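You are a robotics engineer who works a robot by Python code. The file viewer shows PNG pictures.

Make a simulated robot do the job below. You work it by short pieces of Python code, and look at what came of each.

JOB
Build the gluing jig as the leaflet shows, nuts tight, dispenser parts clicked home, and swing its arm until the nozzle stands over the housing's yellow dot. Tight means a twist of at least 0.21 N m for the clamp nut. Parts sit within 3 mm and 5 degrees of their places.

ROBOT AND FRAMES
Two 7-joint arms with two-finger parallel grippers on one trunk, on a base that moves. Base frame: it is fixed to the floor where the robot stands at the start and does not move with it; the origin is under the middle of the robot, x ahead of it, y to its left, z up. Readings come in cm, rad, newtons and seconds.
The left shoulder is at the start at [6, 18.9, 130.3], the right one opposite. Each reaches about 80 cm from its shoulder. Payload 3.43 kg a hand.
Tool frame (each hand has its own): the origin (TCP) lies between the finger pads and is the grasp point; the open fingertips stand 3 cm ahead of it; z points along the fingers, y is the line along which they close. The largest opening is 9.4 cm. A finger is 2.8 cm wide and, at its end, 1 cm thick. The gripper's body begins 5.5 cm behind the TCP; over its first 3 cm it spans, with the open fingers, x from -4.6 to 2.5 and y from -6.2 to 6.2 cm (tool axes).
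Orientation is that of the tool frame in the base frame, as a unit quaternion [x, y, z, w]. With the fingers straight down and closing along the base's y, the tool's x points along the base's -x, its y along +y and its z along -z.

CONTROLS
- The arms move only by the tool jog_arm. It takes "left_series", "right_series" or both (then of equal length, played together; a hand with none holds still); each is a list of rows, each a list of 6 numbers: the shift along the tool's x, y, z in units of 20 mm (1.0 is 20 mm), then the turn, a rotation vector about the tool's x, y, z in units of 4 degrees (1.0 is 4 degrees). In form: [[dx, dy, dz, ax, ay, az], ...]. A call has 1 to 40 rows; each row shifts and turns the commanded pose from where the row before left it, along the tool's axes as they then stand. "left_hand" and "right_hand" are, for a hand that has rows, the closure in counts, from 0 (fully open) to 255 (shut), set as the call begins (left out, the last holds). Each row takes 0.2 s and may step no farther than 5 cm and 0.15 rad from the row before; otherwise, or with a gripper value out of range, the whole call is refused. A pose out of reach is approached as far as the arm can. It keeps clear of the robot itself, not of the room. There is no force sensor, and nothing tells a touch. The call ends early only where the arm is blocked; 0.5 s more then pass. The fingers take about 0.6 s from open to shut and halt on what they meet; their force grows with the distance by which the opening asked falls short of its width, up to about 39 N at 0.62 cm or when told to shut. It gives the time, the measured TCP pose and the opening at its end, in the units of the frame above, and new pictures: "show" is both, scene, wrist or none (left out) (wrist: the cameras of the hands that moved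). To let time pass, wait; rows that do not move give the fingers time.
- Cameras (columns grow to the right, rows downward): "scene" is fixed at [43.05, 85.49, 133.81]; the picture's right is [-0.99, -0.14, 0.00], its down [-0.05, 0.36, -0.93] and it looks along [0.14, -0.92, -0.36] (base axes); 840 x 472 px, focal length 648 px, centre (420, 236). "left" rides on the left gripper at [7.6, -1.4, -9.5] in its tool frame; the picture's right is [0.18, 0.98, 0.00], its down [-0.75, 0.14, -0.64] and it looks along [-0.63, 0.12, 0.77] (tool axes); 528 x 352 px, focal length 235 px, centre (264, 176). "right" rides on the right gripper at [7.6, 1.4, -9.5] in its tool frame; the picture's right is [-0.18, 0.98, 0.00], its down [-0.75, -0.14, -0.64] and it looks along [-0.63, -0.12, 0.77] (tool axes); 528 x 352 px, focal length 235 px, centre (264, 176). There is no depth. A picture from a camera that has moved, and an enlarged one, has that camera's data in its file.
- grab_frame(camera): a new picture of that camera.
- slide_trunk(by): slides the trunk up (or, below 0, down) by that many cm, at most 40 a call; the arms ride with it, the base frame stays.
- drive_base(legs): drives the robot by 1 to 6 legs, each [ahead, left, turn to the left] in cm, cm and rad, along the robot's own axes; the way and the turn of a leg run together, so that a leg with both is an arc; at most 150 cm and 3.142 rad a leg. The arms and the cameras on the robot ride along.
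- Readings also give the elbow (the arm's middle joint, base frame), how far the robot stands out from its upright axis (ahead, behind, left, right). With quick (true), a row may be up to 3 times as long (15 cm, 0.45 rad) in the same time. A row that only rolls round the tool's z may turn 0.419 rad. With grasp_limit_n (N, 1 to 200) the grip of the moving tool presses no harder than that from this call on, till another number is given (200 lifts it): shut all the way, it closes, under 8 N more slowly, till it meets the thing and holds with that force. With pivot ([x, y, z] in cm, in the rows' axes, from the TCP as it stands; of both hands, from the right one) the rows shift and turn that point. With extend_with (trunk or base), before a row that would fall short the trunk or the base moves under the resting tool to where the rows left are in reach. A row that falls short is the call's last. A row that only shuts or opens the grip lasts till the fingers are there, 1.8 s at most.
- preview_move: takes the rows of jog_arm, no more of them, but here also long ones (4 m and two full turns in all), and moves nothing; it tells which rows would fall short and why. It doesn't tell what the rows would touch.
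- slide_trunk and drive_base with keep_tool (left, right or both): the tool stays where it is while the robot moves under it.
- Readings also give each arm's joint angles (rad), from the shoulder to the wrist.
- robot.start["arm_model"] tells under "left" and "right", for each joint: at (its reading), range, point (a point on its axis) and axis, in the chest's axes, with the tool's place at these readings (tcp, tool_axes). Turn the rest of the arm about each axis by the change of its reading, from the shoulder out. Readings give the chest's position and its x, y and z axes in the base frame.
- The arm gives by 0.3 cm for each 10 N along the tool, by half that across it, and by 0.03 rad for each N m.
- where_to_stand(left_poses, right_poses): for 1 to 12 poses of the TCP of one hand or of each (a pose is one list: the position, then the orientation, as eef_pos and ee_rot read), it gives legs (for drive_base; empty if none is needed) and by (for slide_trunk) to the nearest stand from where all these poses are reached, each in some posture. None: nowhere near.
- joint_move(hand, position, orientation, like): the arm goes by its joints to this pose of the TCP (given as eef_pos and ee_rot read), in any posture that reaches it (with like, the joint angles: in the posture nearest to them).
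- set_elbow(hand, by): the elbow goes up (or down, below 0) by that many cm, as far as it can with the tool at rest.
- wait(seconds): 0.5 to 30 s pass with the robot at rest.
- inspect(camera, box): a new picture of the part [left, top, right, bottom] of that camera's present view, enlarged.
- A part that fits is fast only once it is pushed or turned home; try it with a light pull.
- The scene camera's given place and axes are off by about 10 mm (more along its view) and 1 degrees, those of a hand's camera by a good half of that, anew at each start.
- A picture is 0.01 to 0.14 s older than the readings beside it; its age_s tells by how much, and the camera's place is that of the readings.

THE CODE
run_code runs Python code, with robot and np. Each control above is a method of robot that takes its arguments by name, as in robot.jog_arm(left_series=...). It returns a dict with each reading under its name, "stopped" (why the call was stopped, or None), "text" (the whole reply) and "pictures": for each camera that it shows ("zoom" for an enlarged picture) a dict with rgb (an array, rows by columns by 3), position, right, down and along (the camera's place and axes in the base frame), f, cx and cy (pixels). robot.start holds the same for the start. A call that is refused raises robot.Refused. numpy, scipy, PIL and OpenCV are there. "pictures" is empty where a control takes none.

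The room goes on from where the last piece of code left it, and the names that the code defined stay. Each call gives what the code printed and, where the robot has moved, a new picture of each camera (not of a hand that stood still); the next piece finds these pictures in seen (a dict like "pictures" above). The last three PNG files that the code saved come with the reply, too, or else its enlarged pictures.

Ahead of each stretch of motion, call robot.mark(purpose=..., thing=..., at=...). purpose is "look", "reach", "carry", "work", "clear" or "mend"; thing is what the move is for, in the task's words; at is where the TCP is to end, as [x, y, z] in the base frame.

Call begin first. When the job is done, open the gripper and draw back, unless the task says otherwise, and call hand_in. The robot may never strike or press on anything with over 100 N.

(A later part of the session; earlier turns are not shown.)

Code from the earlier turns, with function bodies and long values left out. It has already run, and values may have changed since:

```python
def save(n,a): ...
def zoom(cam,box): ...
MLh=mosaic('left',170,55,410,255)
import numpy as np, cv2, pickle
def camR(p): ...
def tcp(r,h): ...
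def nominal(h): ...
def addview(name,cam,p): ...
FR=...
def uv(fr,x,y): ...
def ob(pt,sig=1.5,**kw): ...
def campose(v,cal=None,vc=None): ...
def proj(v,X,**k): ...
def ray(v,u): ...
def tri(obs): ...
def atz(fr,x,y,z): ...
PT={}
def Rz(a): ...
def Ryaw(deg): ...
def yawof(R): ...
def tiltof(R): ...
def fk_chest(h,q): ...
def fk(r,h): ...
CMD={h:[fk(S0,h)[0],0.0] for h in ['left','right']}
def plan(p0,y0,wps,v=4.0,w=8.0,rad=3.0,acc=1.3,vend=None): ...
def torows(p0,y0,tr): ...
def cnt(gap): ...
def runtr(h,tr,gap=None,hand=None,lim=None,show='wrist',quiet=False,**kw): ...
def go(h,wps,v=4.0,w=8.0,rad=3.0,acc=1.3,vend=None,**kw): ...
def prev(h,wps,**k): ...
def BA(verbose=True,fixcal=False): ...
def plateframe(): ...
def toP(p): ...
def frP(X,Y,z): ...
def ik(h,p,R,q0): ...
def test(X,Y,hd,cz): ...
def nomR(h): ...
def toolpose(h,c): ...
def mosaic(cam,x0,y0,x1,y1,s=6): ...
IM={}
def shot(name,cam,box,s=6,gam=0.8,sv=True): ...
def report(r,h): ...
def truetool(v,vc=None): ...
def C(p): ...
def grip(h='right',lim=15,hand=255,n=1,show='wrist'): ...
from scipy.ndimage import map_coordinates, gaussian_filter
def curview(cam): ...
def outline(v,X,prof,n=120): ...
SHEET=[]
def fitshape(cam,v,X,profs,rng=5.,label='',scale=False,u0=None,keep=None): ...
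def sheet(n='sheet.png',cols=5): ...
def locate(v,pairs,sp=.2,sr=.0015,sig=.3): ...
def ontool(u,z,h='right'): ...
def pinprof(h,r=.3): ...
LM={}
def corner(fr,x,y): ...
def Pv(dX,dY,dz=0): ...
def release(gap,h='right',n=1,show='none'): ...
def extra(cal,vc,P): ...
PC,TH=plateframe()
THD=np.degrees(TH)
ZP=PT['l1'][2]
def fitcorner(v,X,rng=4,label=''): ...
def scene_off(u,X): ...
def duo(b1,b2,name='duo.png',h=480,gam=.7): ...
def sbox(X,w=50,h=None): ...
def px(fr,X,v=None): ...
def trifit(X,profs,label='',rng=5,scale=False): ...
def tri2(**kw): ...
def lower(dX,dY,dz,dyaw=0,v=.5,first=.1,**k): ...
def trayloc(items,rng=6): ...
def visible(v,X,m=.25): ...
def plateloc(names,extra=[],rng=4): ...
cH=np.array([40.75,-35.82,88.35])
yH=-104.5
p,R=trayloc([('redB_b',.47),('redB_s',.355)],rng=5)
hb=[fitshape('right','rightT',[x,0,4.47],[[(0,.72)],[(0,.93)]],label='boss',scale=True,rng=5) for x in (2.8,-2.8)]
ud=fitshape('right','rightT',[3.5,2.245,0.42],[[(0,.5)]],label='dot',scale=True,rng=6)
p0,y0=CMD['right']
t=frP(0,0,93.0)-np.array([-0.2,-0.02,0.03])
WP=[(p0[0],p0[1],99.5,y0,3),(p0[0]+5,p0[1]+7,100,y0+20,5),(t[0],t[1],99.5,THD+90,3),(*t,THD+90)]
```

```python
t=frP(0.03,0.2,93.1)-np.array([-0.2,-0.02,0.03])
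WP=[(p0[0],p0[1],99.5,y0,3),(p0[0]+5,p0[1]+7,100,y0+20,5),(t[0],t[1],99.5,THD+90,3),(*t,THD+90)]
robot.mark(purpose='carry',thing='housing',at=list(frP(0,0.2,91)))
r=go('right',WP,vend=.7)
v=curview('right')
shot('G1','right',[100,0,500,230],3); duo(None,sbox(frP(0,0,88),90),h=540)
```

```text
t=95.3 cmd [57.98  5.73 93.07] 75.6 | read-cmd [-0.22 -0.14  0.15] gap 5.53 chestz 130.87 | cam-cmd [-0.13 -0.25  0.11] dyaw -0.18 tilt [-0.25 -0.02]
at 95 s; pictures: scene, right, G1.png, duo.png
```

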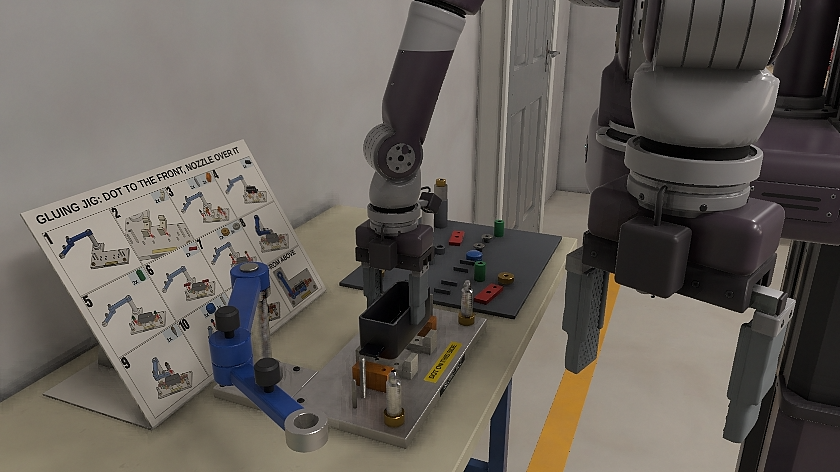

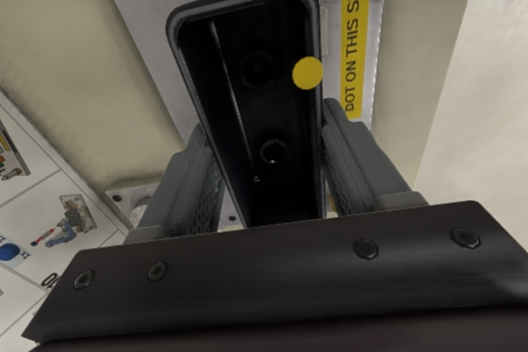

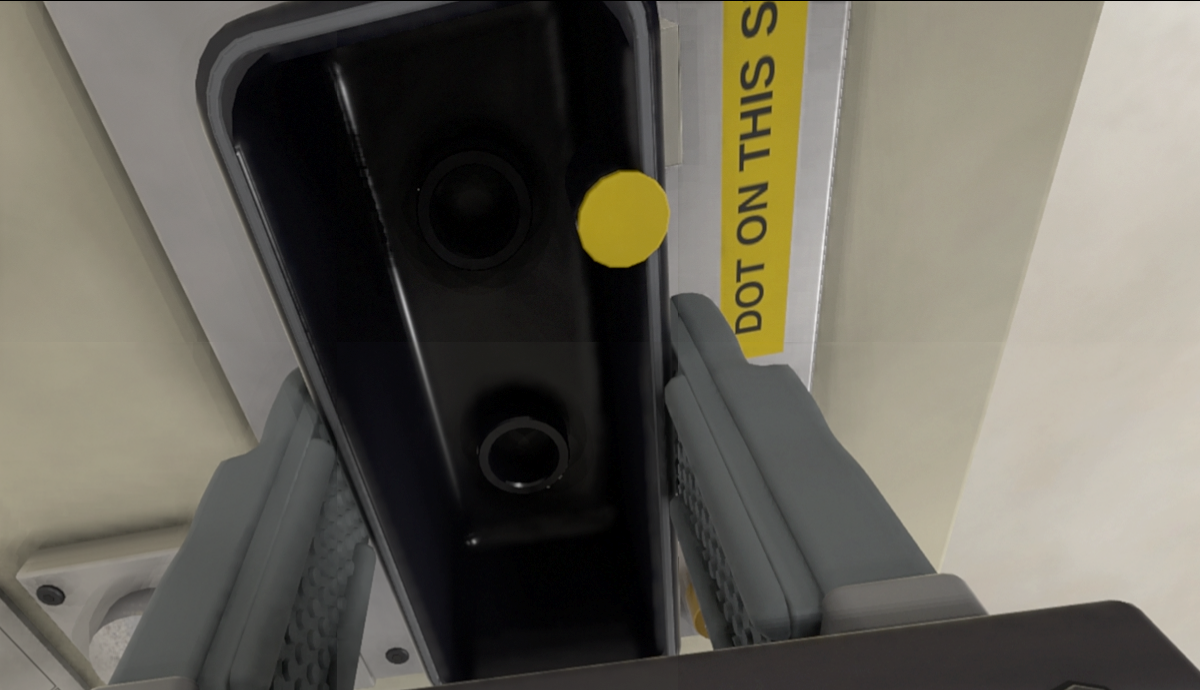

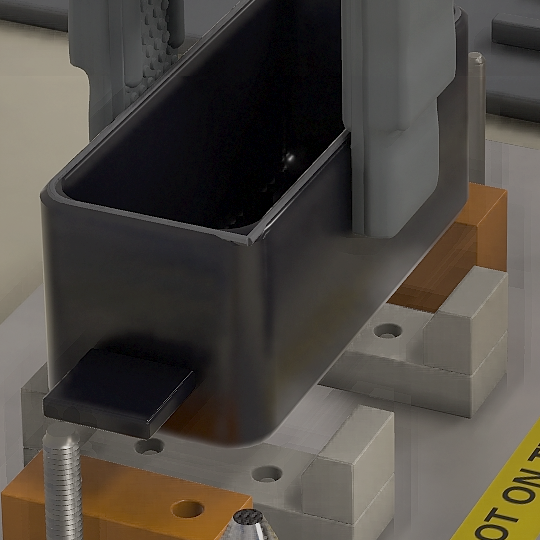

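```python
IM['MLh']=MLh
def rect(fr,Xs,Ys,z,im=None):
    GX,GY=np.meshgrid(Xs,Ys,indexing='ij'); W=PC+np.stack([GX,GY,0*GX+z],-1)@Rz(TH).T; f=FR[fr]
    U=((proj(f[0],W)-f[1:3])*f[3]-.5).astype(np.float32); return cv2.remap(IM[fr] if im is None else im,U[...,0],U[...,1],cv2.INTER_LINEAR)
lq=np.array([toP(PT[n]) for n in ['l1','l2','l3','l4']]); print(lq)
LX=np.arange(lq[:,0].min()-.6,lq[:,0].max()+.6,.02); LY=np.arange(lq[:,1].min()-.6,lq[:,1].max()+.6,.02)
LREF=rect('MLh',LX,LY,ZP)
def labelpairs(Ys=(-4.2,-1.5,1.5,4.2)):
    v=curview('right'); out=[]
    for Y in Ys:
        X=frP(lq[:,0].mean(),Y,ZP)
        if not all(visible(v,X+Pv(a,b),.1) for a in (-.8,.8) for b in (-1,1)): continue
        u=proj(v,np.array([X+Pv(a,b) for a in (-1.5,1.5) for b in (-1.6,1.6)])); b=np.r_[np.maximum(np.floor(u.min(0)),0),np.minimum(np.ceil(u.max(0)),[528,352])].astype(int)
        shot('LB','right',list(b),6 if max(b[2]-b[0],(b[3]-b[1])*1.5)<84 else 4,sv=False)
        cur=rect('LB',LX,LY,ZP); f=lambda a:gaussian_filter(((a[...,0].astype(np.float32)+a[...,1])/2-a[...,2]),1.5)
        j=int((Y-LY[0])/.02); T=f(LREF)[22:-22,j-50:j+50]; S=f(cur)[:,j-72:j+72]
        m=cv2.matchTemplate(S,T,cv2.TM_CCOEFF_NORMED); m=cv2.resize(m,None,fx=4,fy=4,interpolation=cv2.INTER_CUBIC); i,k=np.unravel_index(m.argmax(),m.shape)
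        d=(np.array([i,k])+.5)/4-.5-22
        if m.max()>.8: out.append((X,proj(v,X+Pv(*(d*.02)))))
        else: print('label miss',Y,m.max())
    return out
ex=labelpairs((-2.5,-1,1,2.5,3.7)); print(len(ex))
p,R=plateloc(['l3'],extra=ex+[(PT['s2'],uv('G1',396,657)[1])],rng=4)
hb=[fitshape('right','rightT',[x+.2,0,4.6],[[(0,.83)],[(0,1.07)]],label='boss',rng=5) for x in (2.8,-2.8)]
Yd,e,u=trifit(p+R@[3.6,2.22,.55],[[(0,.6)]],'dot'); print('dot',toP(Yd),e)
for z in (4.5,4.6):
    a,b=[ontool(u,z) for u in hb]; print(z,a,b,np.linalg.norm(a-b),toP(p+R@a),toP(p+R@b))
for n,xy,z in [('tab',(43,401),None),('tab',(149,421),None)]:
    print(toP(atz('S',*xy,p[2]-6.16+2.08)))
sheet()
shot('L10','right',[0,170,115,290],6)
```

```text
[[-5.706 -6.995 83.654]
 [-7.496 -6.992 83.653]
 [-7.482  3.999 83.654]
 [-5.714  4.03  83.654]]
2
[] vc [ 0.01  0.23 -0.07  0.12 -0.01  0.29] res [0.2, 0.3, 0.5] true-cmd [-0.125 -0.024  0.048] dyaw -0.17 tilt [-0.25 -0.01]
dot [-2.317 -3.443 92.492] [26.7, 7.0]
4.5 [3.001 0.04  4.5  ] [-2.533  0.031  4.5  ] 5.533973934898577 [ 0.036 -2.791 88.622] [ 0.061  2.743 88.616]
4.6 [2.973 0.033 4.6  ] [-2.601  0.024  4.6  ] 5.574291519933855 [ 0.043 -2.764 88.522] [ 0.068  2.811 88.515]
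[ 1.389  8.774 89.038]
[-1.09   8.604 89.038]
at 95 s; pictures: sheet.png, L10.png
```

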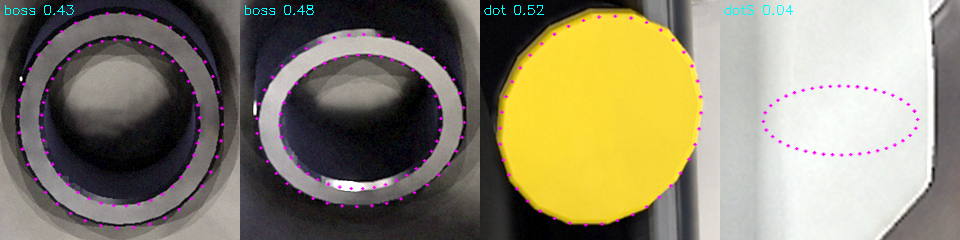

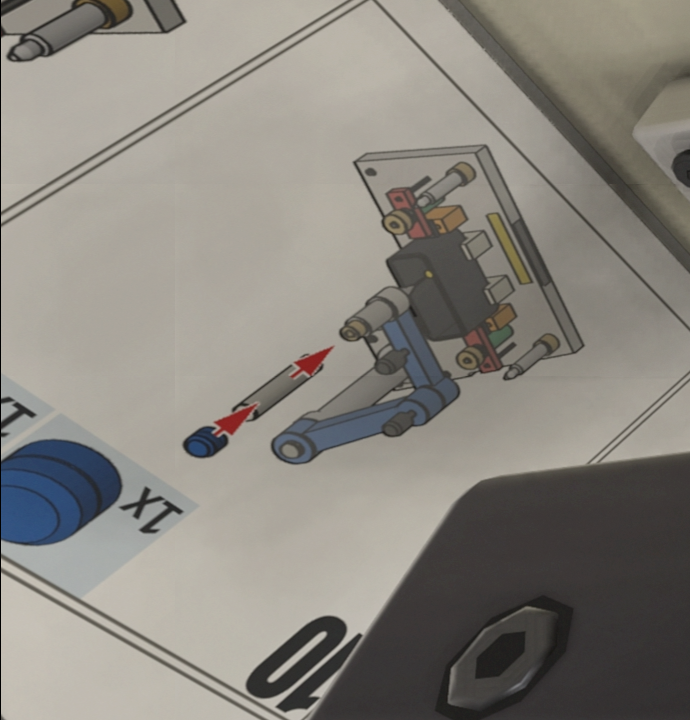

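```python
r=lower(-.06,-.02,2.25,dyaw=.2)
ex=labelpairs((-2.5,-1,1,2.5,3.7)); p,R=plateloc(['l3'],extra=ex,rng=4)
hb=[fitshape('right','rightT',[x+.2,0,4.6],[[(0,.83)],[(0,1.07)]],label='boss',rng=5) for x in (2.8,-2.8)]; SHEET.clear()
a,b=[ontool(u,4.6) for u in hb]; print(a,b,toP(p+R@a),toP(p+R@b))
duo(None,sbox(frP(0,1,86.5),100),h=600)
```

```text
t=96.9 cmd [57.92  5.72 90.82] 75.8 | read-cmd [-0.1  -0.06  0.15] gap 5.53 chestz 130.86 | cam-cmd [-0.11 -0.11  0.27] dyaw 0.07 tilt [-0.11 -0.07] 
[] vc [-0.    0.13  0.01  0.1   0.   -0.02] res [0.3, 0.3] true-cmd [-0.115  0.018  0.274] dyaw 0.06 tilt [-0.12 -0.06]
[ 3.01  -0.007  4.6  ] [-2.615  0.04   4.6  ] [ 0.057 -2.779 86.498] [-0.016  2.846 86.49 ]
at 97 s; pictures: scene, right, duo.png
```

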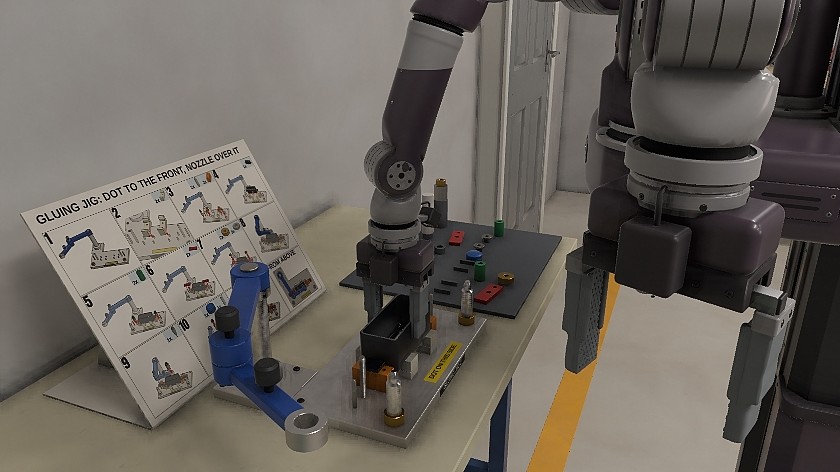

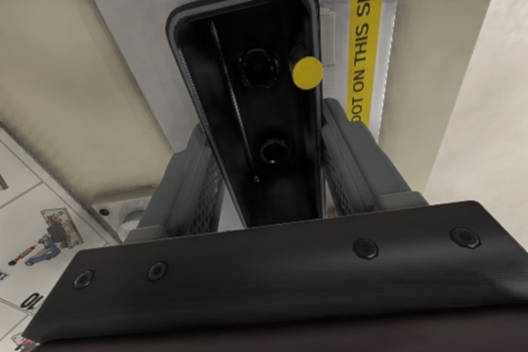

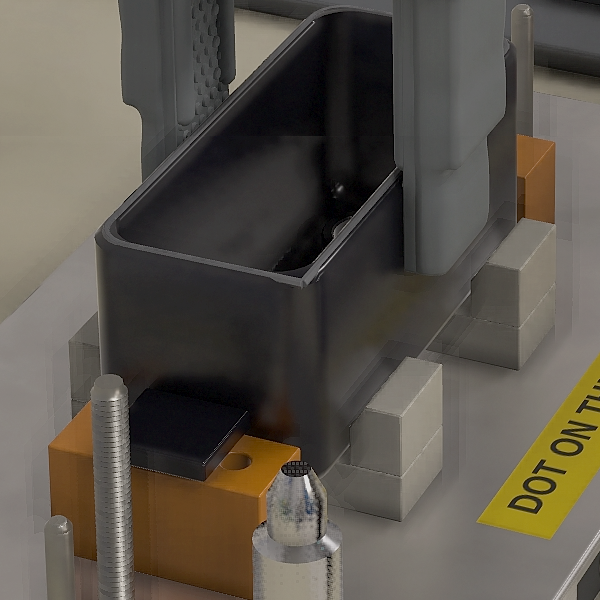

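```python
p0,y0=CMD['right']; YP=THD+90
robot.mark(purpose='clear',thing='housing',at=[p0[0],p0[1],97])
release(6.5)
t=np.r_[PT['grA'][:2],87.35]+Pv(0,-.2)-np.array([-0.17,-0.05,0.05])
robot.mark(purpose='reach',thing='first green spacer',at=list(t))
tr=plan(p0,y0,[(p0[0],p0[1],97.5,y0,3),(t[0],t[1],96,YP,3),(*t,YP)],vend=.7)
k=int(np.argmax(tr[:,2]>95.5))+1
# narrow the fingers once they are above the housing
def run2(tr,k,gap,**kw):
    runtr('right',tr[:k],show='none',quiet=True); return runtr('right',tr[k:],gap=gap,**kw)
r=runtr('right',tr)
u=fitshape('right','rightT',[-.2,0,1.22],[[(0,.46)],[(0,1.0)]],label='gr',scale=True,rng=7); a=ontool(u,1.22); print(a)
p,R=trayloc([('grA',(.46,1.0)),('redA_b',.47),('redA_s',.355),('nutA',.44)],rng=6); print(R.T@(PT['grA']-p))
sheet()
```

```text
t=100.8 cmd [ 47.78 -24.2   87.3 ] 75.6 | read-cmd [-0.15 -0.15  0.24] gap 6.47 chestz 131.05 | cam-cmd [-0.31 -0.1  -0.01] dyaw -0.23 tilt [-0.14  0.12] 
[-0.267 -0.106  1.22 ]
vc [ 0.05  0.06 -0.01  0.7   0.07  0.23] res [1.7, 1.1, 3.4, 3.2] true-cmd [-0.263 -0.035 -0.02 ] dyaw -0.21 tilt [-0.15  0.16]
[-0.207 -0.097  1.154]
at 101 s; pictures: scene, right, sheet.png
```

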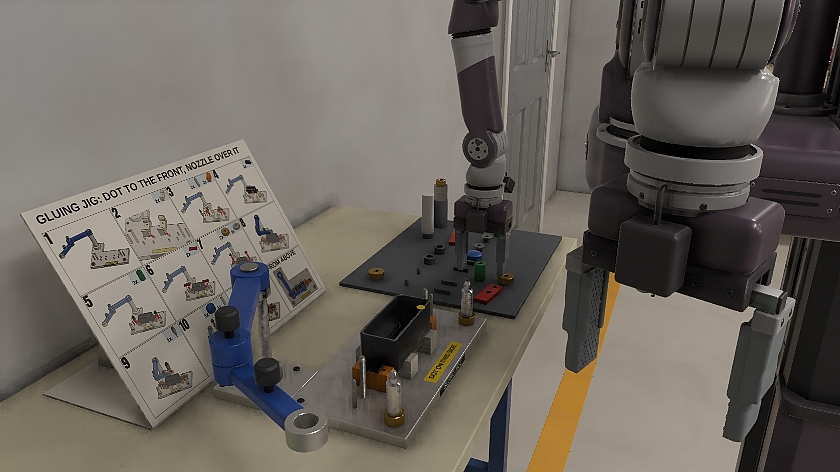

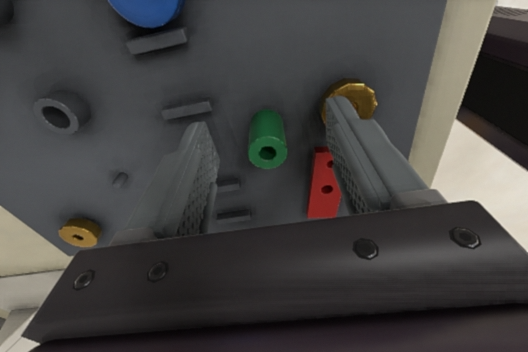

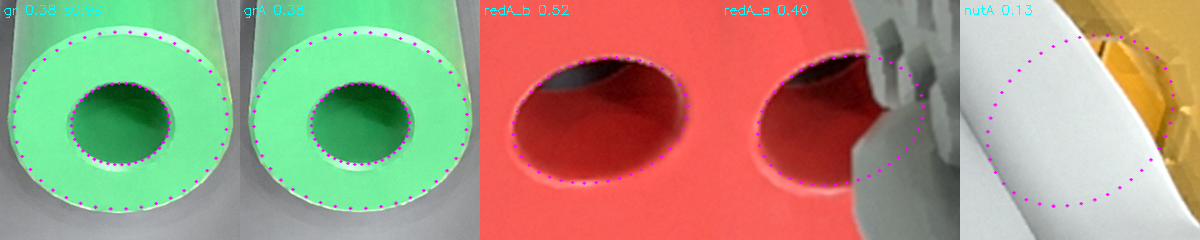

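```python
p0,y0=CMD['right']; t=p0+R@[0,-.1,-.2]
r=runtr('right',np.array([np.r_[t,y0]]*2),hand=255,lim=12,show='none')
r=grip(lim=12,show='none') if r['right_finger_gap']>2.15 else r
p0,y0=CMD['right']
# spacer top at tool z 1.37, bottom 4.67
t=frP(0,-10.545-.21,89.67+.45+4.67)-np.array([-0.15,-0.02,0.03])
robot.mark(purpose='carry',thing='first green spacer',at=list(frP(0,-10.75,88.3)))
r=go('right',[(p0[0],p0[1],97.5,y0,4),(t[0],t[1],98,YP,2),(*t,YP)],vend=.6)
v=curview('right')
duo([180,30,380,210],sbox(frP(0,-10.5,90.5),50),h=540)
print({n:px('H',LM[n][0]).tolist() for n in LM if visible(v,LM[n][0])})
```

```text
t=101.7 cmd [ 47.88 -24.23  87.5 ] 75.6 | read-cmd [-0.2  -0.17  0.26] gap 5.25 chestz 131.05 
t=102.4 cmd [ 47.88 -24.23  87.5 ] 75.6 | read-cmd [-0.21 -0.26  0.21] gap 4.23 chestz 131.05 
t=105.5 cmd [55.18 -4.87 94.76] 75.6 | read-cmd [-0.12 -0.08  0.28] gap 0.0 chestz 130.41 | cam-cmd [-0.12 -0.06  0.19] dyaw -0.42 tilt [-0.2 -0.2] 
{'gpR': [242.5, 127.6], 'bushR': [477.6, 15.1]}
at 106 s; pictures: scene, right, duo.png
```

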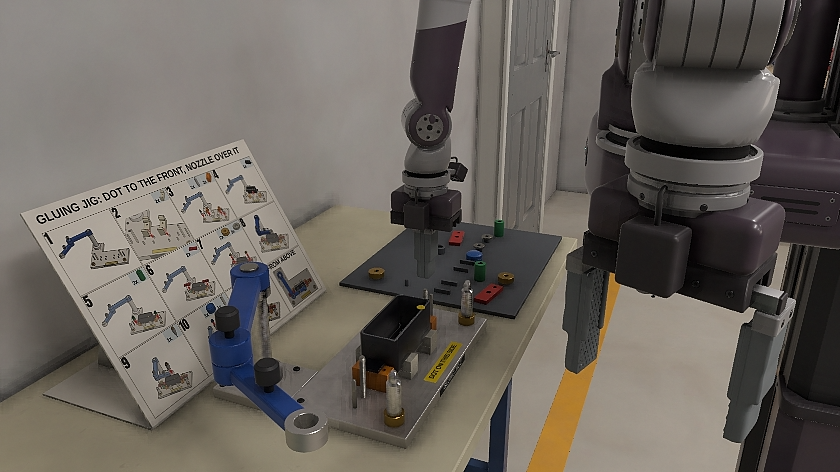

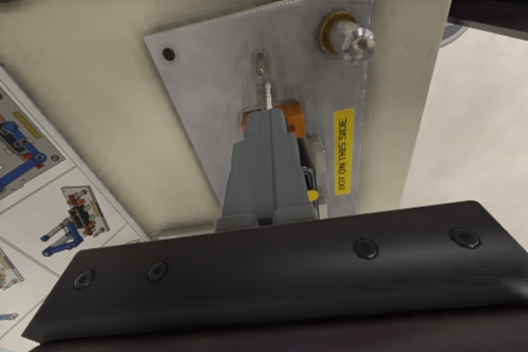

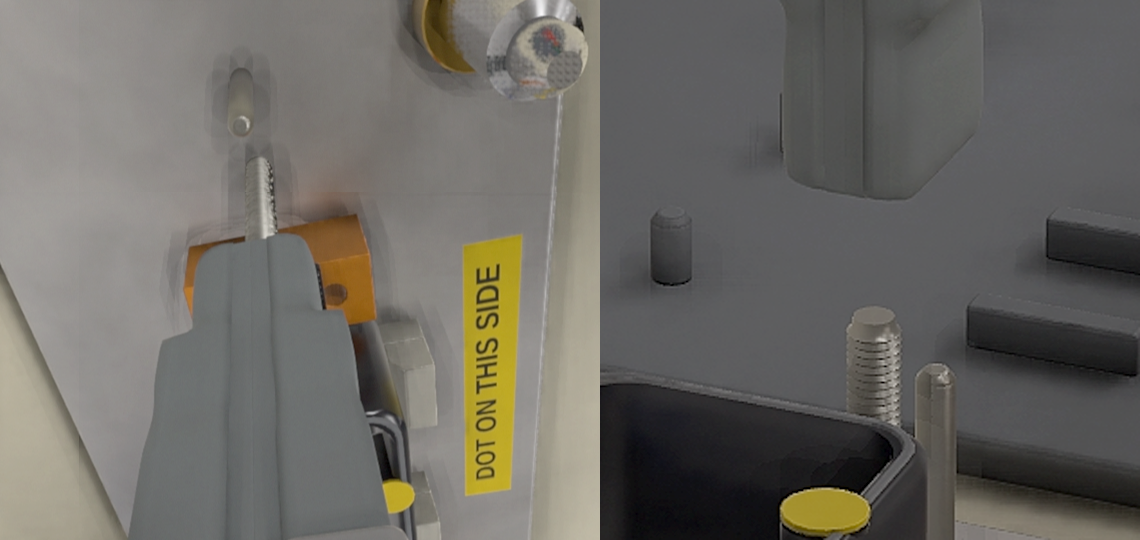

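```python
for n,rad in [('grA',1.0),('nutA',.44)]:
    u=fitshape('scene','scene0',PT[n],[[(0,rad)]],rng=2,label=n); print(n,scene_off(u,PT[n]))
SHEET.clear()
def hold(width,lim=15,show='wrist',h='right'):
    r=grip(h,lim=lim,show=show); k=0
    while r[h+'_finger_gap']>width+.12 and k<3: r=grip(h,lim=lim,show=show); k+=1
    assert width-.4<r[h+'_finger_gap']<width+.12, r[h+'_finger_gap']
    return r
p0,y0=CMD['right']
t=np.r_[PT['grA'][:2],87.45]+Pv(0,-.2)-np.array([-0.26,-0.04,0.0])
robot.mark(purpose='mend',thing='first green spacer',at=list(t))
r=go('right',[(p0[0],p0[1],97.5,y0,2),(t[0],t[1],97,YP,4),(*t,YP)],vend=.7,gap=3.1,lim=15)
u=fitshape('right','rightT',[-.2,0,1.3],[[(0,.46)],[(0,1.0)]],label='gr',scale=True,rng=7); a=ontool(u,1.3); print(a); assert abs(a[1])<.3
r=hold(2.0)
sheet()
```

```text
grA [ 0.008 -0.015]
nutA [0.015 0.008]
t=108.4 cmd [ 47.87 -24.21  87.45] 75.6 | read-cmd [-0.22 -0.11  0.3 ] gap 3.13 chestz 130.5 | cam-cmd [-0.25 -0.29  0.14] dyaw -0.00 tilt [-0.33 -0.01] 
[-0.208  0.04   1.3  ]
t=109.3 cmd [ 47.87 -24.21  87.45] 75.6 | read-cmd [-0.23 -0.11  0.32] gap 2.0 chestz 130.5 | cam-cmd [-0.23 -0.2   0.21] dyaw 0.07 tilt [-0.07  0.08]
at 109 s; pictures: scene, right, sheet.png
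```

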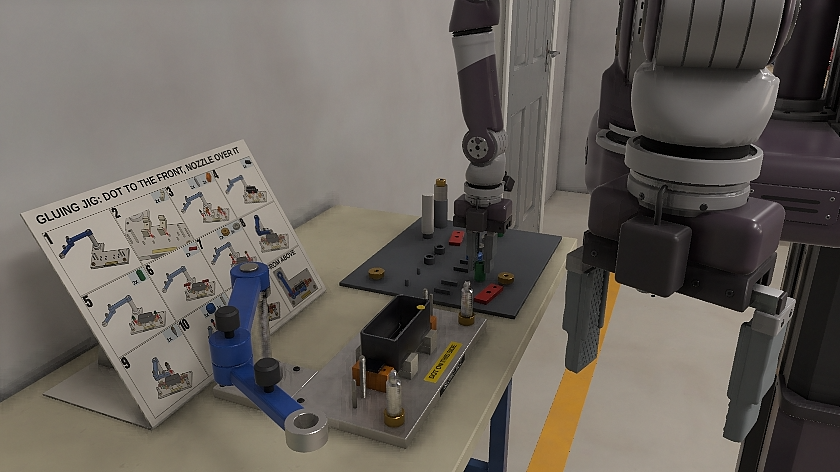

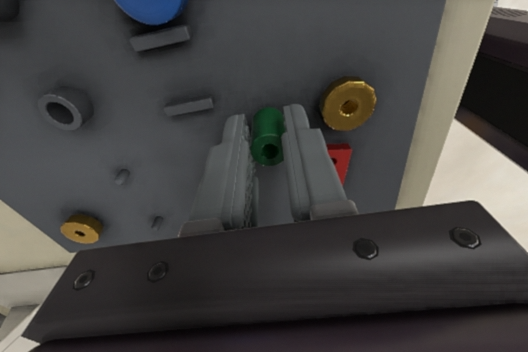

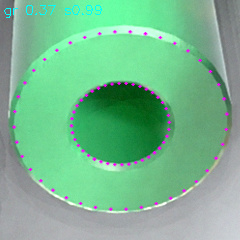

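```python
p0,y0=CMD['right']
t=frP(0.02,-10.545-.22,89.67+.45+4.65)-np.array([-0.12,-0.02,0.08])
robot.mark(purpose='carry',thing='first green spacer',at=list(frP(0,-10.75,88.3)))
r=go('right',[(p0[0],p0[1],97.5,y0,4),(t[0],t[1],98,YP,2),(*t,YP)],vend=.6)
LM['bushR']=(LM['bushR'][0],[[(-1.35,1.3),(0,1.3)]]); LM['bushL']=(LM['bushL'][0],[[(-1.35,1.3),(0,1.3)]])
for n in ['s1','s2']: LM[n]=(PT[n].copy(),[[(-.12,.56),(-.05,.52),(0,.4)]])
for b in 'LR': LM['gp'+b]=(PT['gp'+b].copy(),[[(0,.16)],[(-4.07,.3),(-.25,.3),(0,.16)]])
p,R=plateloc(['l1','l2','l3','l4','gpR','s1'],rng=4)
u=fitshape('right','rightT',[-.2,0,1.3],[[(0,.46)],[(0,1.0)]],label='gr',scale=True,rng=4)
for z in (1.3,1.4):
    a=ontool(u,z); print(a,'bottom',toP(p+R@(a+[0,0,3.3])))
sheet(cols=7)
duo([215,70,325,180],sbox(frP(0,-10.5,90.5),36))
print(px('S',PT['studR']),px('S',p+R@(a+[0,0,3.3])))
```

```text
t=112.2 cmd [55.16 -4.89 94.69] 75.6 | read-cmd [-0.03 -0.07  0.24] gap 2.0 chestz 130.49 | cam-cmd [-0.02 -0.14  0.18] dyaw 0.03 tilt [-0.01  0.01] 
['l1', 'l2', 'gpR', 's1'] vc [-0.1   0.11  0.05 -0.15 -0.12 -2.1 ] res [0.8, 0.8, 2.8, 2.2] true-cmd [-0.104 -0.038  0.228] dyaw -0.09 tilt [-0. -0.]
[-0.198  0.058  1.3  ] bottom [ -0.017 -10.581  90.318]
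[-0.265  0.048  1.4  ] bottom [ -0.008 -10.514  90.218]
[726.7 296.6] [727.  255.3]
at 112 s; pictures: scene, right, sheet.png, duo.png
```

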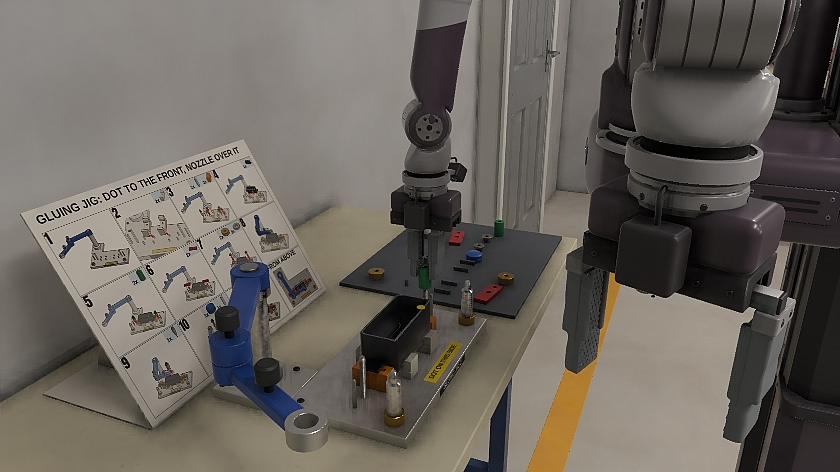

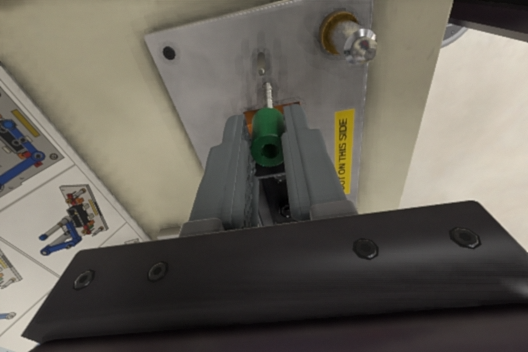

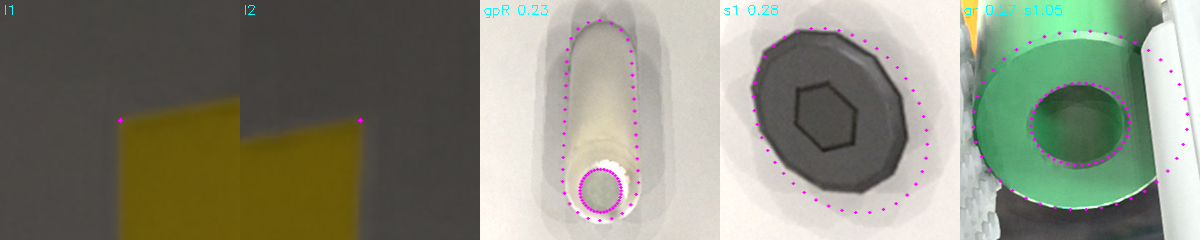

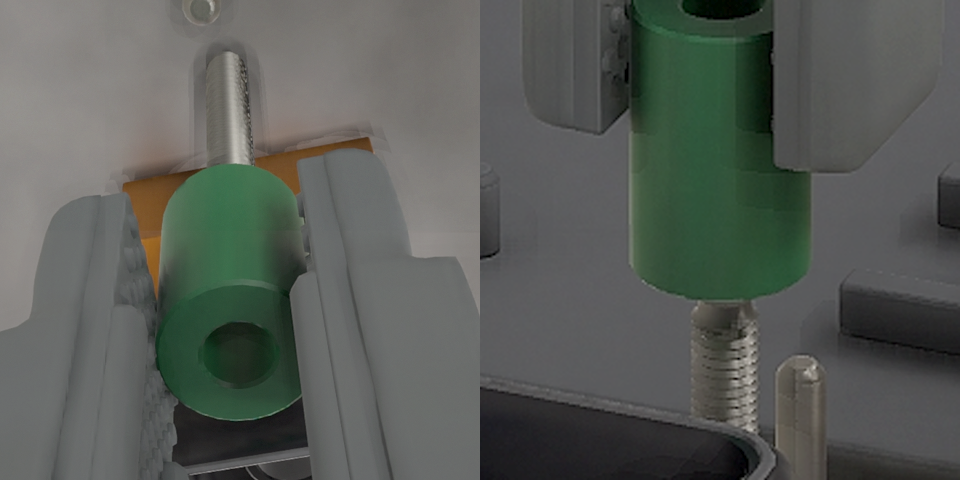

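```python
for n in ['s1','s2']: LM[n]=(PT[n].copy(),[[(-.12,.48),(-.05,.46),(0,.4)]])
ex=labelpairs((-5.5,-4,-2.5))
p,R=plateloc(['l1','l2','l3','l4','gpR','s1','bushR'],extra=ex,rng=4)
GREEN=[[(0,.44)],[(-3.3,.95),(-3.25,1.0),(-.05,1.0),(0,.95)]]
Y,e,u=trifit(p+R@[-.23,0.03,1.37],GREEN,'gr',rng=3); print(toP(Y),e,R.T@(Y-p))
u=fitshape('scene','scene0',PT['studR'],[[(-1.2,.4),(-.2,.4),(0,.3)]],rng=1,keep=lambda q:q[:,1]<5); print(scene_off(u,PT['studR']))
sheet(cols=5)
```

```text
['l1', 'l2', 'gpR', 's1', 'bushR'] vc [-0.09  0.15 -0.05  0.13 -0.15 -0.41] res [0.4, 0.3, 0.7, 0.9, 1.2, 0.3, 0.3] true-cmd [-0.103  0.011  0.134] dyaw 0.01 tilt [-0.    0.01]
[  0.039 -10.477  93.407] [2.7, 1.0] [-0.254 -0.011  1.417]
[-0.032  0.168]
at 112 s; pictures: sheet.png
```

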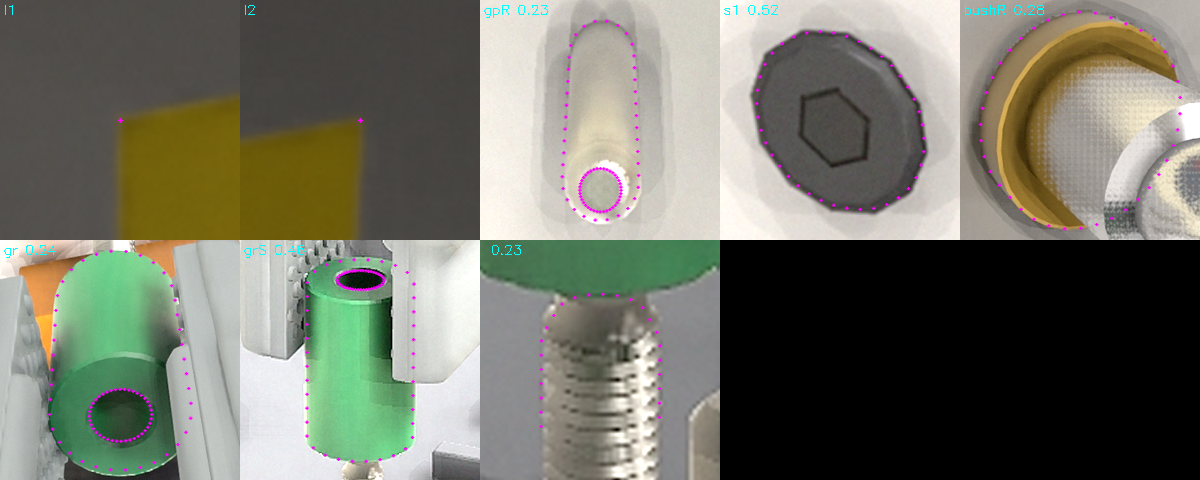

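```python
def inhand(X,profs,rng=6,label='inhand'):
    u=fitshape('right','rightT',X,profs,rng=rng,label=label); return u-proj('rightT',X)
Xh=R.T@(Y-p); GT=[[(0,.44)],[(0,.97)]]
d0=inhand(Xh,GT)
r=lower(-.04,-.06,1.4,v=.5)
d1=inhand(Xh,GT); print(d0,d1)
dz=tcp(r,'right')[0][2]-CMD['right'][0][2]
assert np.linalg.norm(d1-d0)<.8 and dz<.5
p0,y0=CMD['right']
r=go('right',[(p0[0],p0[1],p0[2]-5.15,y0)],v=1.2,acc=.6,vend=.4)
p,R=plateloc(['l1','l2','gpR','s1','bushR'],extra=labelpairs((-5.5,-4,-2.5)),rng=4)
print(inhand(Xh,GT),toP(p+R@Xh)); SHEET.clear()
duo([200,50,340,200],sbox(frP(0,-10.5,88),60))
```

```text
t=113.5 cmd [55.11 -4.94 93.29] 75.6 | read-cmd [-0.23 -0.04  0.28] gap 2.0 chestz 130.49 | cam-cmd [-0.16 -0.2   0.31] dyaw 0.07 tilt [-0.14 -0.07] 
[0.419 0.   ] [0.377 0.   ]
t=115.2 cmd [55.11 -4.94 88.14] 75.6 | read-cmd [-0.12 -0.16  0.29] gap 2.0 chestz 130.5 | cam-cmd [-0.17 -0.14  0.25] dyaw -0.06 tilt [-0.04 -0.01] 
['l1', 'l2', 'gpR', 's1', 'bushR'] vc [ 0.04  0.13 -0.08  0.96  0.34 -0.36] res [0.9, 1.2, 1.1, 1.0, 2.2, 0.5, 2.6] true-cmd [-0.136 -0.004  0.175] dyaw -0.08 tilt [-0.06  0.05]
[1.047 0.042] [ -0.031 -10.559  86.898]
at 115 s; pictures: scene, right, duo.png
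```

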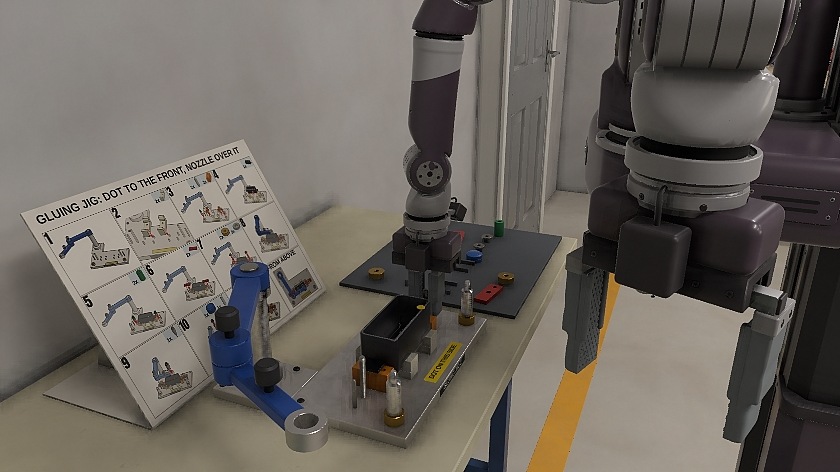

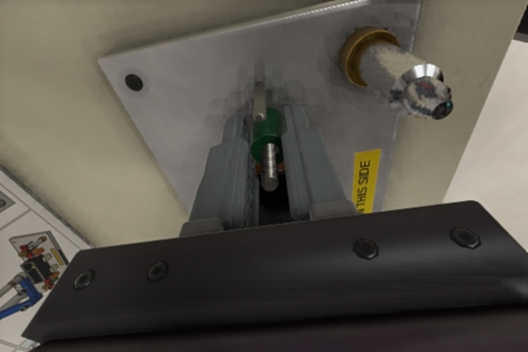

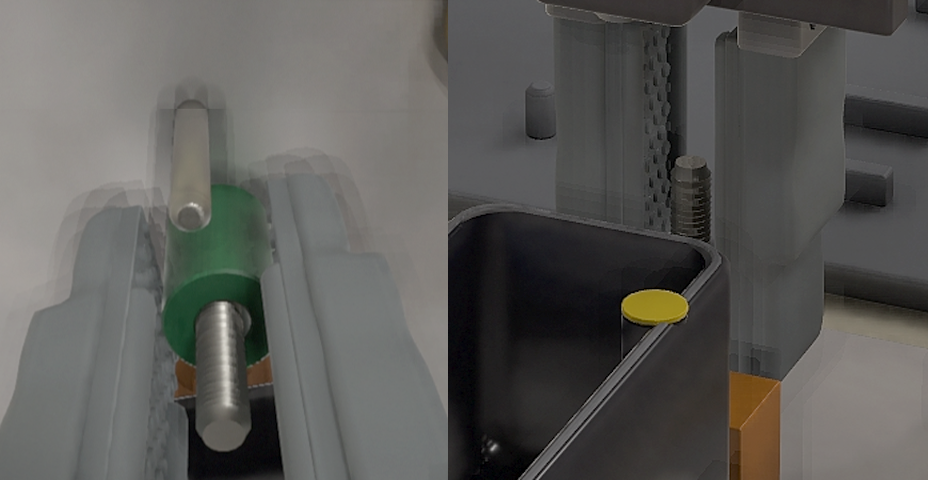

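```python
p0,y0=CMD['right']
robot.mark(purpose='clear',thing='first green spacer',at=[p0[0],p0[1],96])
release(3.1)
t=np.r_[PT['grB'][:2],87.45]+Pv(0,.2)-np.array([-0.28,-0.1,0.03])
robot.mark(purpose='reach',thing='second green spacer',at=list(t))
r=go('right',[(p0[0],p0[1],97,y0,3),(t[0],t[1],95,YP,4),(*t,YP)],vend=.7,show='none')
u=fitshape('right','rightT',[.2,0,1.35],GT,label='gr',rng=7); a=ontool(u,1.35); print(a); assert abs(a[1])<.35 and abs(a[0]-.2)<.3
r=hold(2.0,show='none')
p0,y0=CMD['right']
t=frP(0.0,10.545+a[0],89.67+.45+4.7)-np.array([-0.18,0.0,0.08])
robot.mark(purpose='carry',thing='second green spacer',at=list(frP(0,10.75,88.3)))
r=go('right',[(p0[0],p0[1],98,y0,4),(t[0],t[1],98,YP,2),(*t,YP)],vend=.6)
v=curview('right'); print([n for n in LM if visible(v,LM[n][0])])
p,R=plateloc(['l1','l2','l3','l4','s2','bushL'],extra=labelpairs((-2,0,2,3.5)),rng=4)
Y,e,u=trifit(p+R@[a[0],0.0,1.37],GREEN,'gr',rng=3); print(toP(Y),e,R.T@(Y-p))
sheet(cols=5)
duo([180,30,380,210],sbox(frP(0,10.5,90.5),44))
print(px('S',PT['studL']),px('S',Y-[0,0,3.3]))
```

```text
t=120.5 cmd [ 45.29 -46.75  87.42] 75.6 | read-cmd [-0.22 -0.02  0.27] gap 3.05 chestz 130.43 
[ 0.184 -0.039  1.35 ]
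t=121.5 cmd [ 45.29 -46.75  87.42] 75.6 | read-cmd [-0.39 -0.12  0.31] gap 1.91 chestz 130.43 
t=126.7 cmd [60.55 15.91 94.74] 75.6 | read-cmd [-0.19 -0.14  0.39] gap 1.88 chestz 130.53 | cam-cmd [-0.02 -0.13  0.23] dyaw 0.06 tilt [-0.14 -0.03] 
['oLf', 'oLb', 'studL', 'gpL', 'bushL', 's2']
['s2', 'bushL'] vc [-0.04  0.28 -0.02  0.18  0.12 -0.05] res [0.3, 0.3] true-cmd [-0.053  0.15   0.214] dyaw 0.06 tilt [-0.14 -0.02]
[ 0.088 10.792 93.463] [3.2, 1.4] [ 0.112 -0.006  1.491]
[775.2 301.1] [757.5 273.7]
at 127 s; pictures: scene, right, sheet.png, duo.png
```

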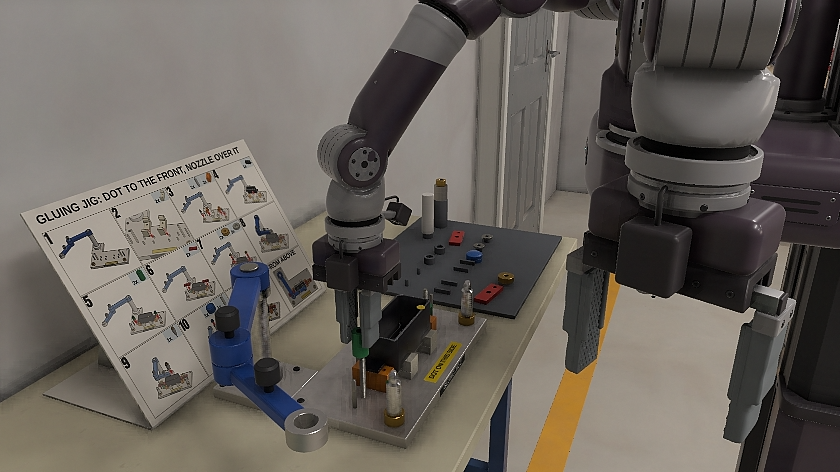

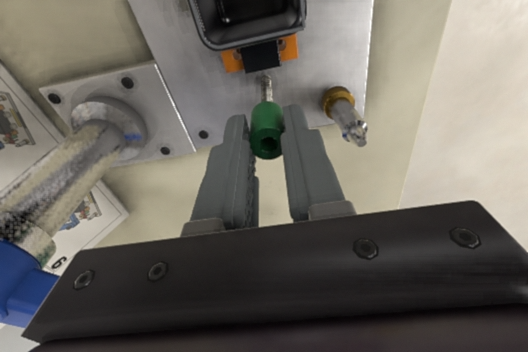

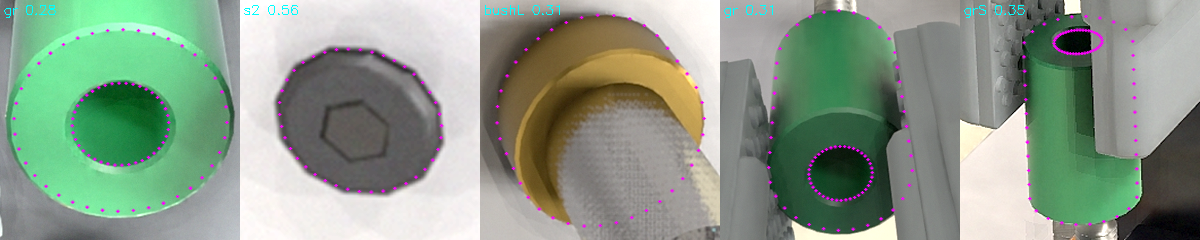

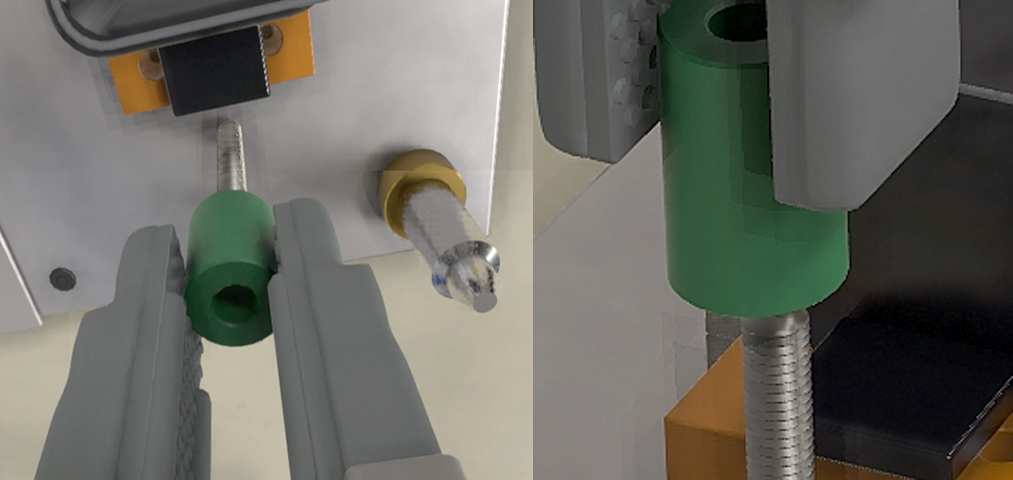

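```python
for n in ['s3','s4']: LM[n]=(PT[n].copy(),LM['s2'][1])
p0,y0=CMD['right']; t=p0+Pv(-.08,-.24,-.25)
r=runtr('right',np.array([np.r_[t,y0]]))
p,R=plateloc(['s2','s3','s4','bushL'],rng=4)
Y,e,u=trifit(p+R@[.12,0.0,1.48],GREEN,'gr',rng=3); d=toP(Y)-[0,10.545,0]; print(d,e,R.T@(Y-p)); SHEET.clear()
assert np.hypot(d[0],d[1])<.15
Xh=R.T@(Y-p); d0=inhand(Xh,GT)
r=lower(-d[0]*.8,-d[1]*.8,1.2,v=.5,first=.05)
d1=inhand(Xh,GT); print(d0,d1)
dz=tcp(r,'right')[0][2]-CMD['right'][0][2]
assert np.linalg.norm(d1-d0)<.8 and dz<.55
p0,y0=CMD['right']
r=go('right',[(p0[0],p0[1],p0[2]-(Y[2]-1.2-86.85),y0)],v=1.2,acc=.6,vend=.4)
p,R=plateloc(['s2','s3','s4','bushL'],rng=4)
print(inhand(Xh,GT),toP(p+R@Xh)); SHEET.clear()
duo([200,50,340,200],sbox(frP(0,10.5,86),60))
```

```text
t=127.3 cmd [60.42 15.7  94.49] 75.6 | read-cmd [-0.05 -0.14  0.18] gap 1.88 chestz 130.53 | cam-cmd [-0.01 -0.19  0.11] dyaw -0.03 tilt [-0.24  0.09] 
['s3', 's4', 'bushL'] vc [-0.02  0.26 -0.02  0.44  0.02 -0.36] res [2.0, 2.1, 0.5] true-cmd [-0.019  0.076  0.089] dyaw -0.05 tilt [-0.24  0.11]
[ 0.065 -0.077 93.109] [3.0, 1.3] [ 0.136 -0.014  1.47 ]
t=128.6 cmd [60.38 15.77 93.29] 75.6 | read-cmd [-0.    0.06  0.18] gap 1.88 chestz 130.53 | cam-cmd [-0.09 -0.01  0.17] dyaw -0.01 tilt [-0.17  0.01] 
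[ 0.545 -0.126] [ 0.503 -0.084]
t=130.4 cmd [60.38 15.77 88.23] 75.6 | read-cmd [-0.   -0.12  0.2 ] gap 1.88 chestz 130.53 | cam-cmd [-0.05 -0.16  0.28] dyaw -0.06 tilt [-0.11  0.04] 
['s3', 's4', 'bushL'] vc [ 0.01  0.25 -0.11 -0.27  0.48  0.14] res [1.3, 3.0, 0.5] true-cmd [-0.049  0.082  0.166] dyaw -0.06 tilt [-0.14  0.03]
[ 1.215 -0.084] [-0.015 10.527 86.927]
at 130 s; pictures: scene, right, duo.png
```

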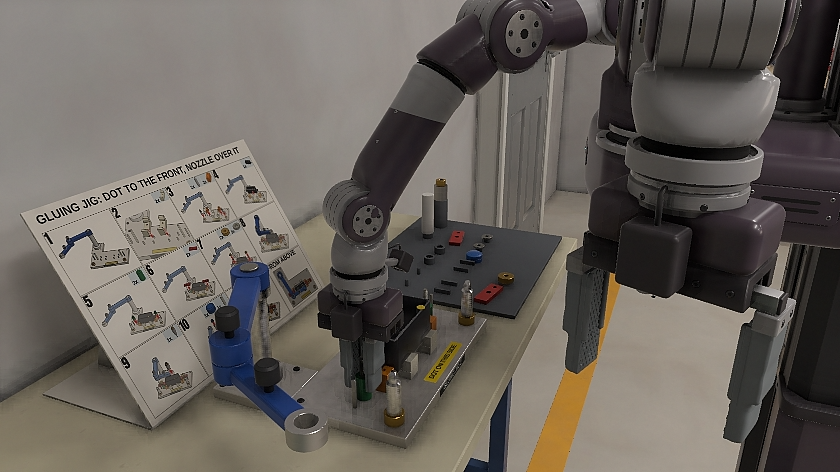

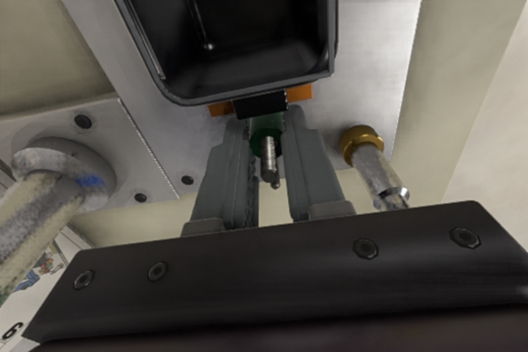

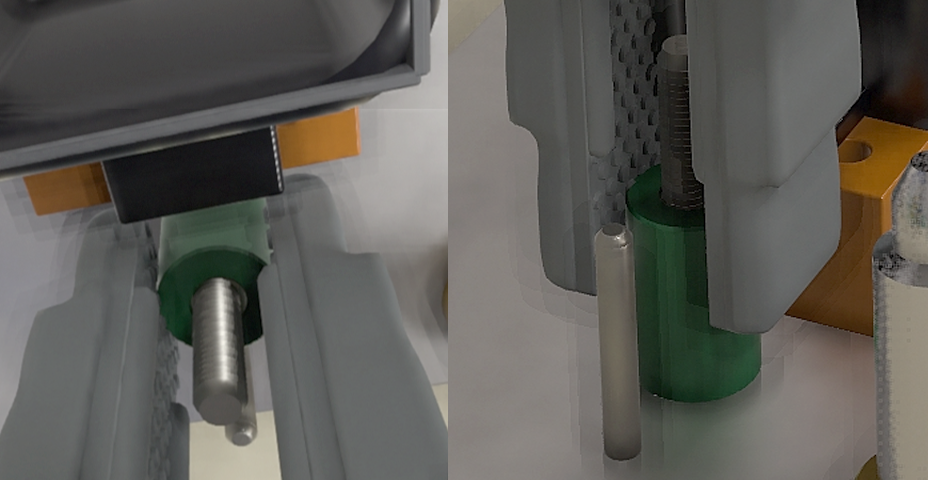

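```python
for nm,cs in [('A',[('M6',213,245),('M6',455,239),('M6',430,333),('M6',196,339)]),('B',[('M4',645,482),('M4',812,420),('M4',835,474),('M4',670,533)])]:
    c=PT['red%s_b'%nm]; d=c-PT['red%s_s'%nm]; an=np.arctan2(d[1],d[0]); print(nm,c,np.degrees(an),np.linalg.norm(d),[(Rz(an).T@(atz(*q,c[2])-c))[:2].round(2) for q in cs])
for u in [(77,251),(476,200),(471,200)]: print(ontool(np.array(u)+.5,-5.5))
print('cart r',np.linalg.norm(atz('M4',762,760,PT['cart'][2])-PT['cart']),np.linalg.norm(atz('M4',832,760,PT['cart'][2])-PT['cart']))
pt,Rt=truetool('right@12.8')
for x,y in [(218,180),(516,222),(574,175)]:
    v_,u=uv('A2',x,y); p_,d=ray(v_,u); p_=Rt.T@(p_-pt); d=Rt.T@d; print('body',(p_+d*(-5.5-p_[2])/d[2]).round(2))
p0,y0=CMD['right']
robot.mark(purpose='clear',thing='second green spacer',at=[p0[0],p0[1],97])
release(3.5)
t=np.r_[PT['redA_b'][:2],86.02]-np.array([-0.24,-0.04,0.07]); yR=66.0
robot.mark(purpose='reach',thing='first red clamp',at=list(t))
r=go('right',[(p0[0],p0[1],97.5,y0,3),(t[0],t[1],97,yR,3),(t[0],t[1],87.2,yR)],vend=.8)
p,R=trayloc([('redA_b',.47),('redA_s',.355),('nutA',.44),('nutB',.44)],rng=6); print(R.T@(PT['redA_b']-p),R.T@(PT['redA_s']-p))
SHEET.clear(); duo([180,30,380,210],sbox(PT['redA_b'],60))
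```

```text
A [ 45.725 -17.494  83.629] 65.97637919484484 2.403428070083234 [array([-3.49,  1.23]), array([3.32, 1.22]), array([ 3.34, -1.2 ]), array([-3.5, -1.2])]
B [ 53.744 -43.051  83.629] 86.65272752804795 2.4107939008920938 [array([-3.31,  1.2 ]), array([3.37, 1.26]), array([ 3.33, -1.13]), array([-3.42, -1.18])]
[ 2.08  -5.214 -5.5  ]
[ 2.102  5.067 -5.5  ]
[ 2.124  4.955 -5.5  ]
cart r 1.193680924554765 1.2477357654040402
body [-2.11 -4.86 -5.5 ]
body [-1.65  4.79 -5.5 ]
body [ 3.07  4.42 -5.5 ]
t=134.9 cmd [ 45.97 -17.45  87.2 ] 66.0 | read-cmd [-0.19 -0.19  0.22] gap 3.48 chestz 130.46 | cam-cmd [-0.2  -0.06  0.24] dyaw -0.13 tilt [-0.23  0.17] 
vc [-0.02  0.   -0.19 -0.02  0.23 -0.46] res [0.7, 0.8, 0.4] true-cmd [-0.217 -0.063  0.053] dyaw -0.16 tilt [-0.24  0.17]
[-0.008  0.012  3.624] [2.396 0.007 3.622]
at 135 s; pictures: scene, right, duo.png
```

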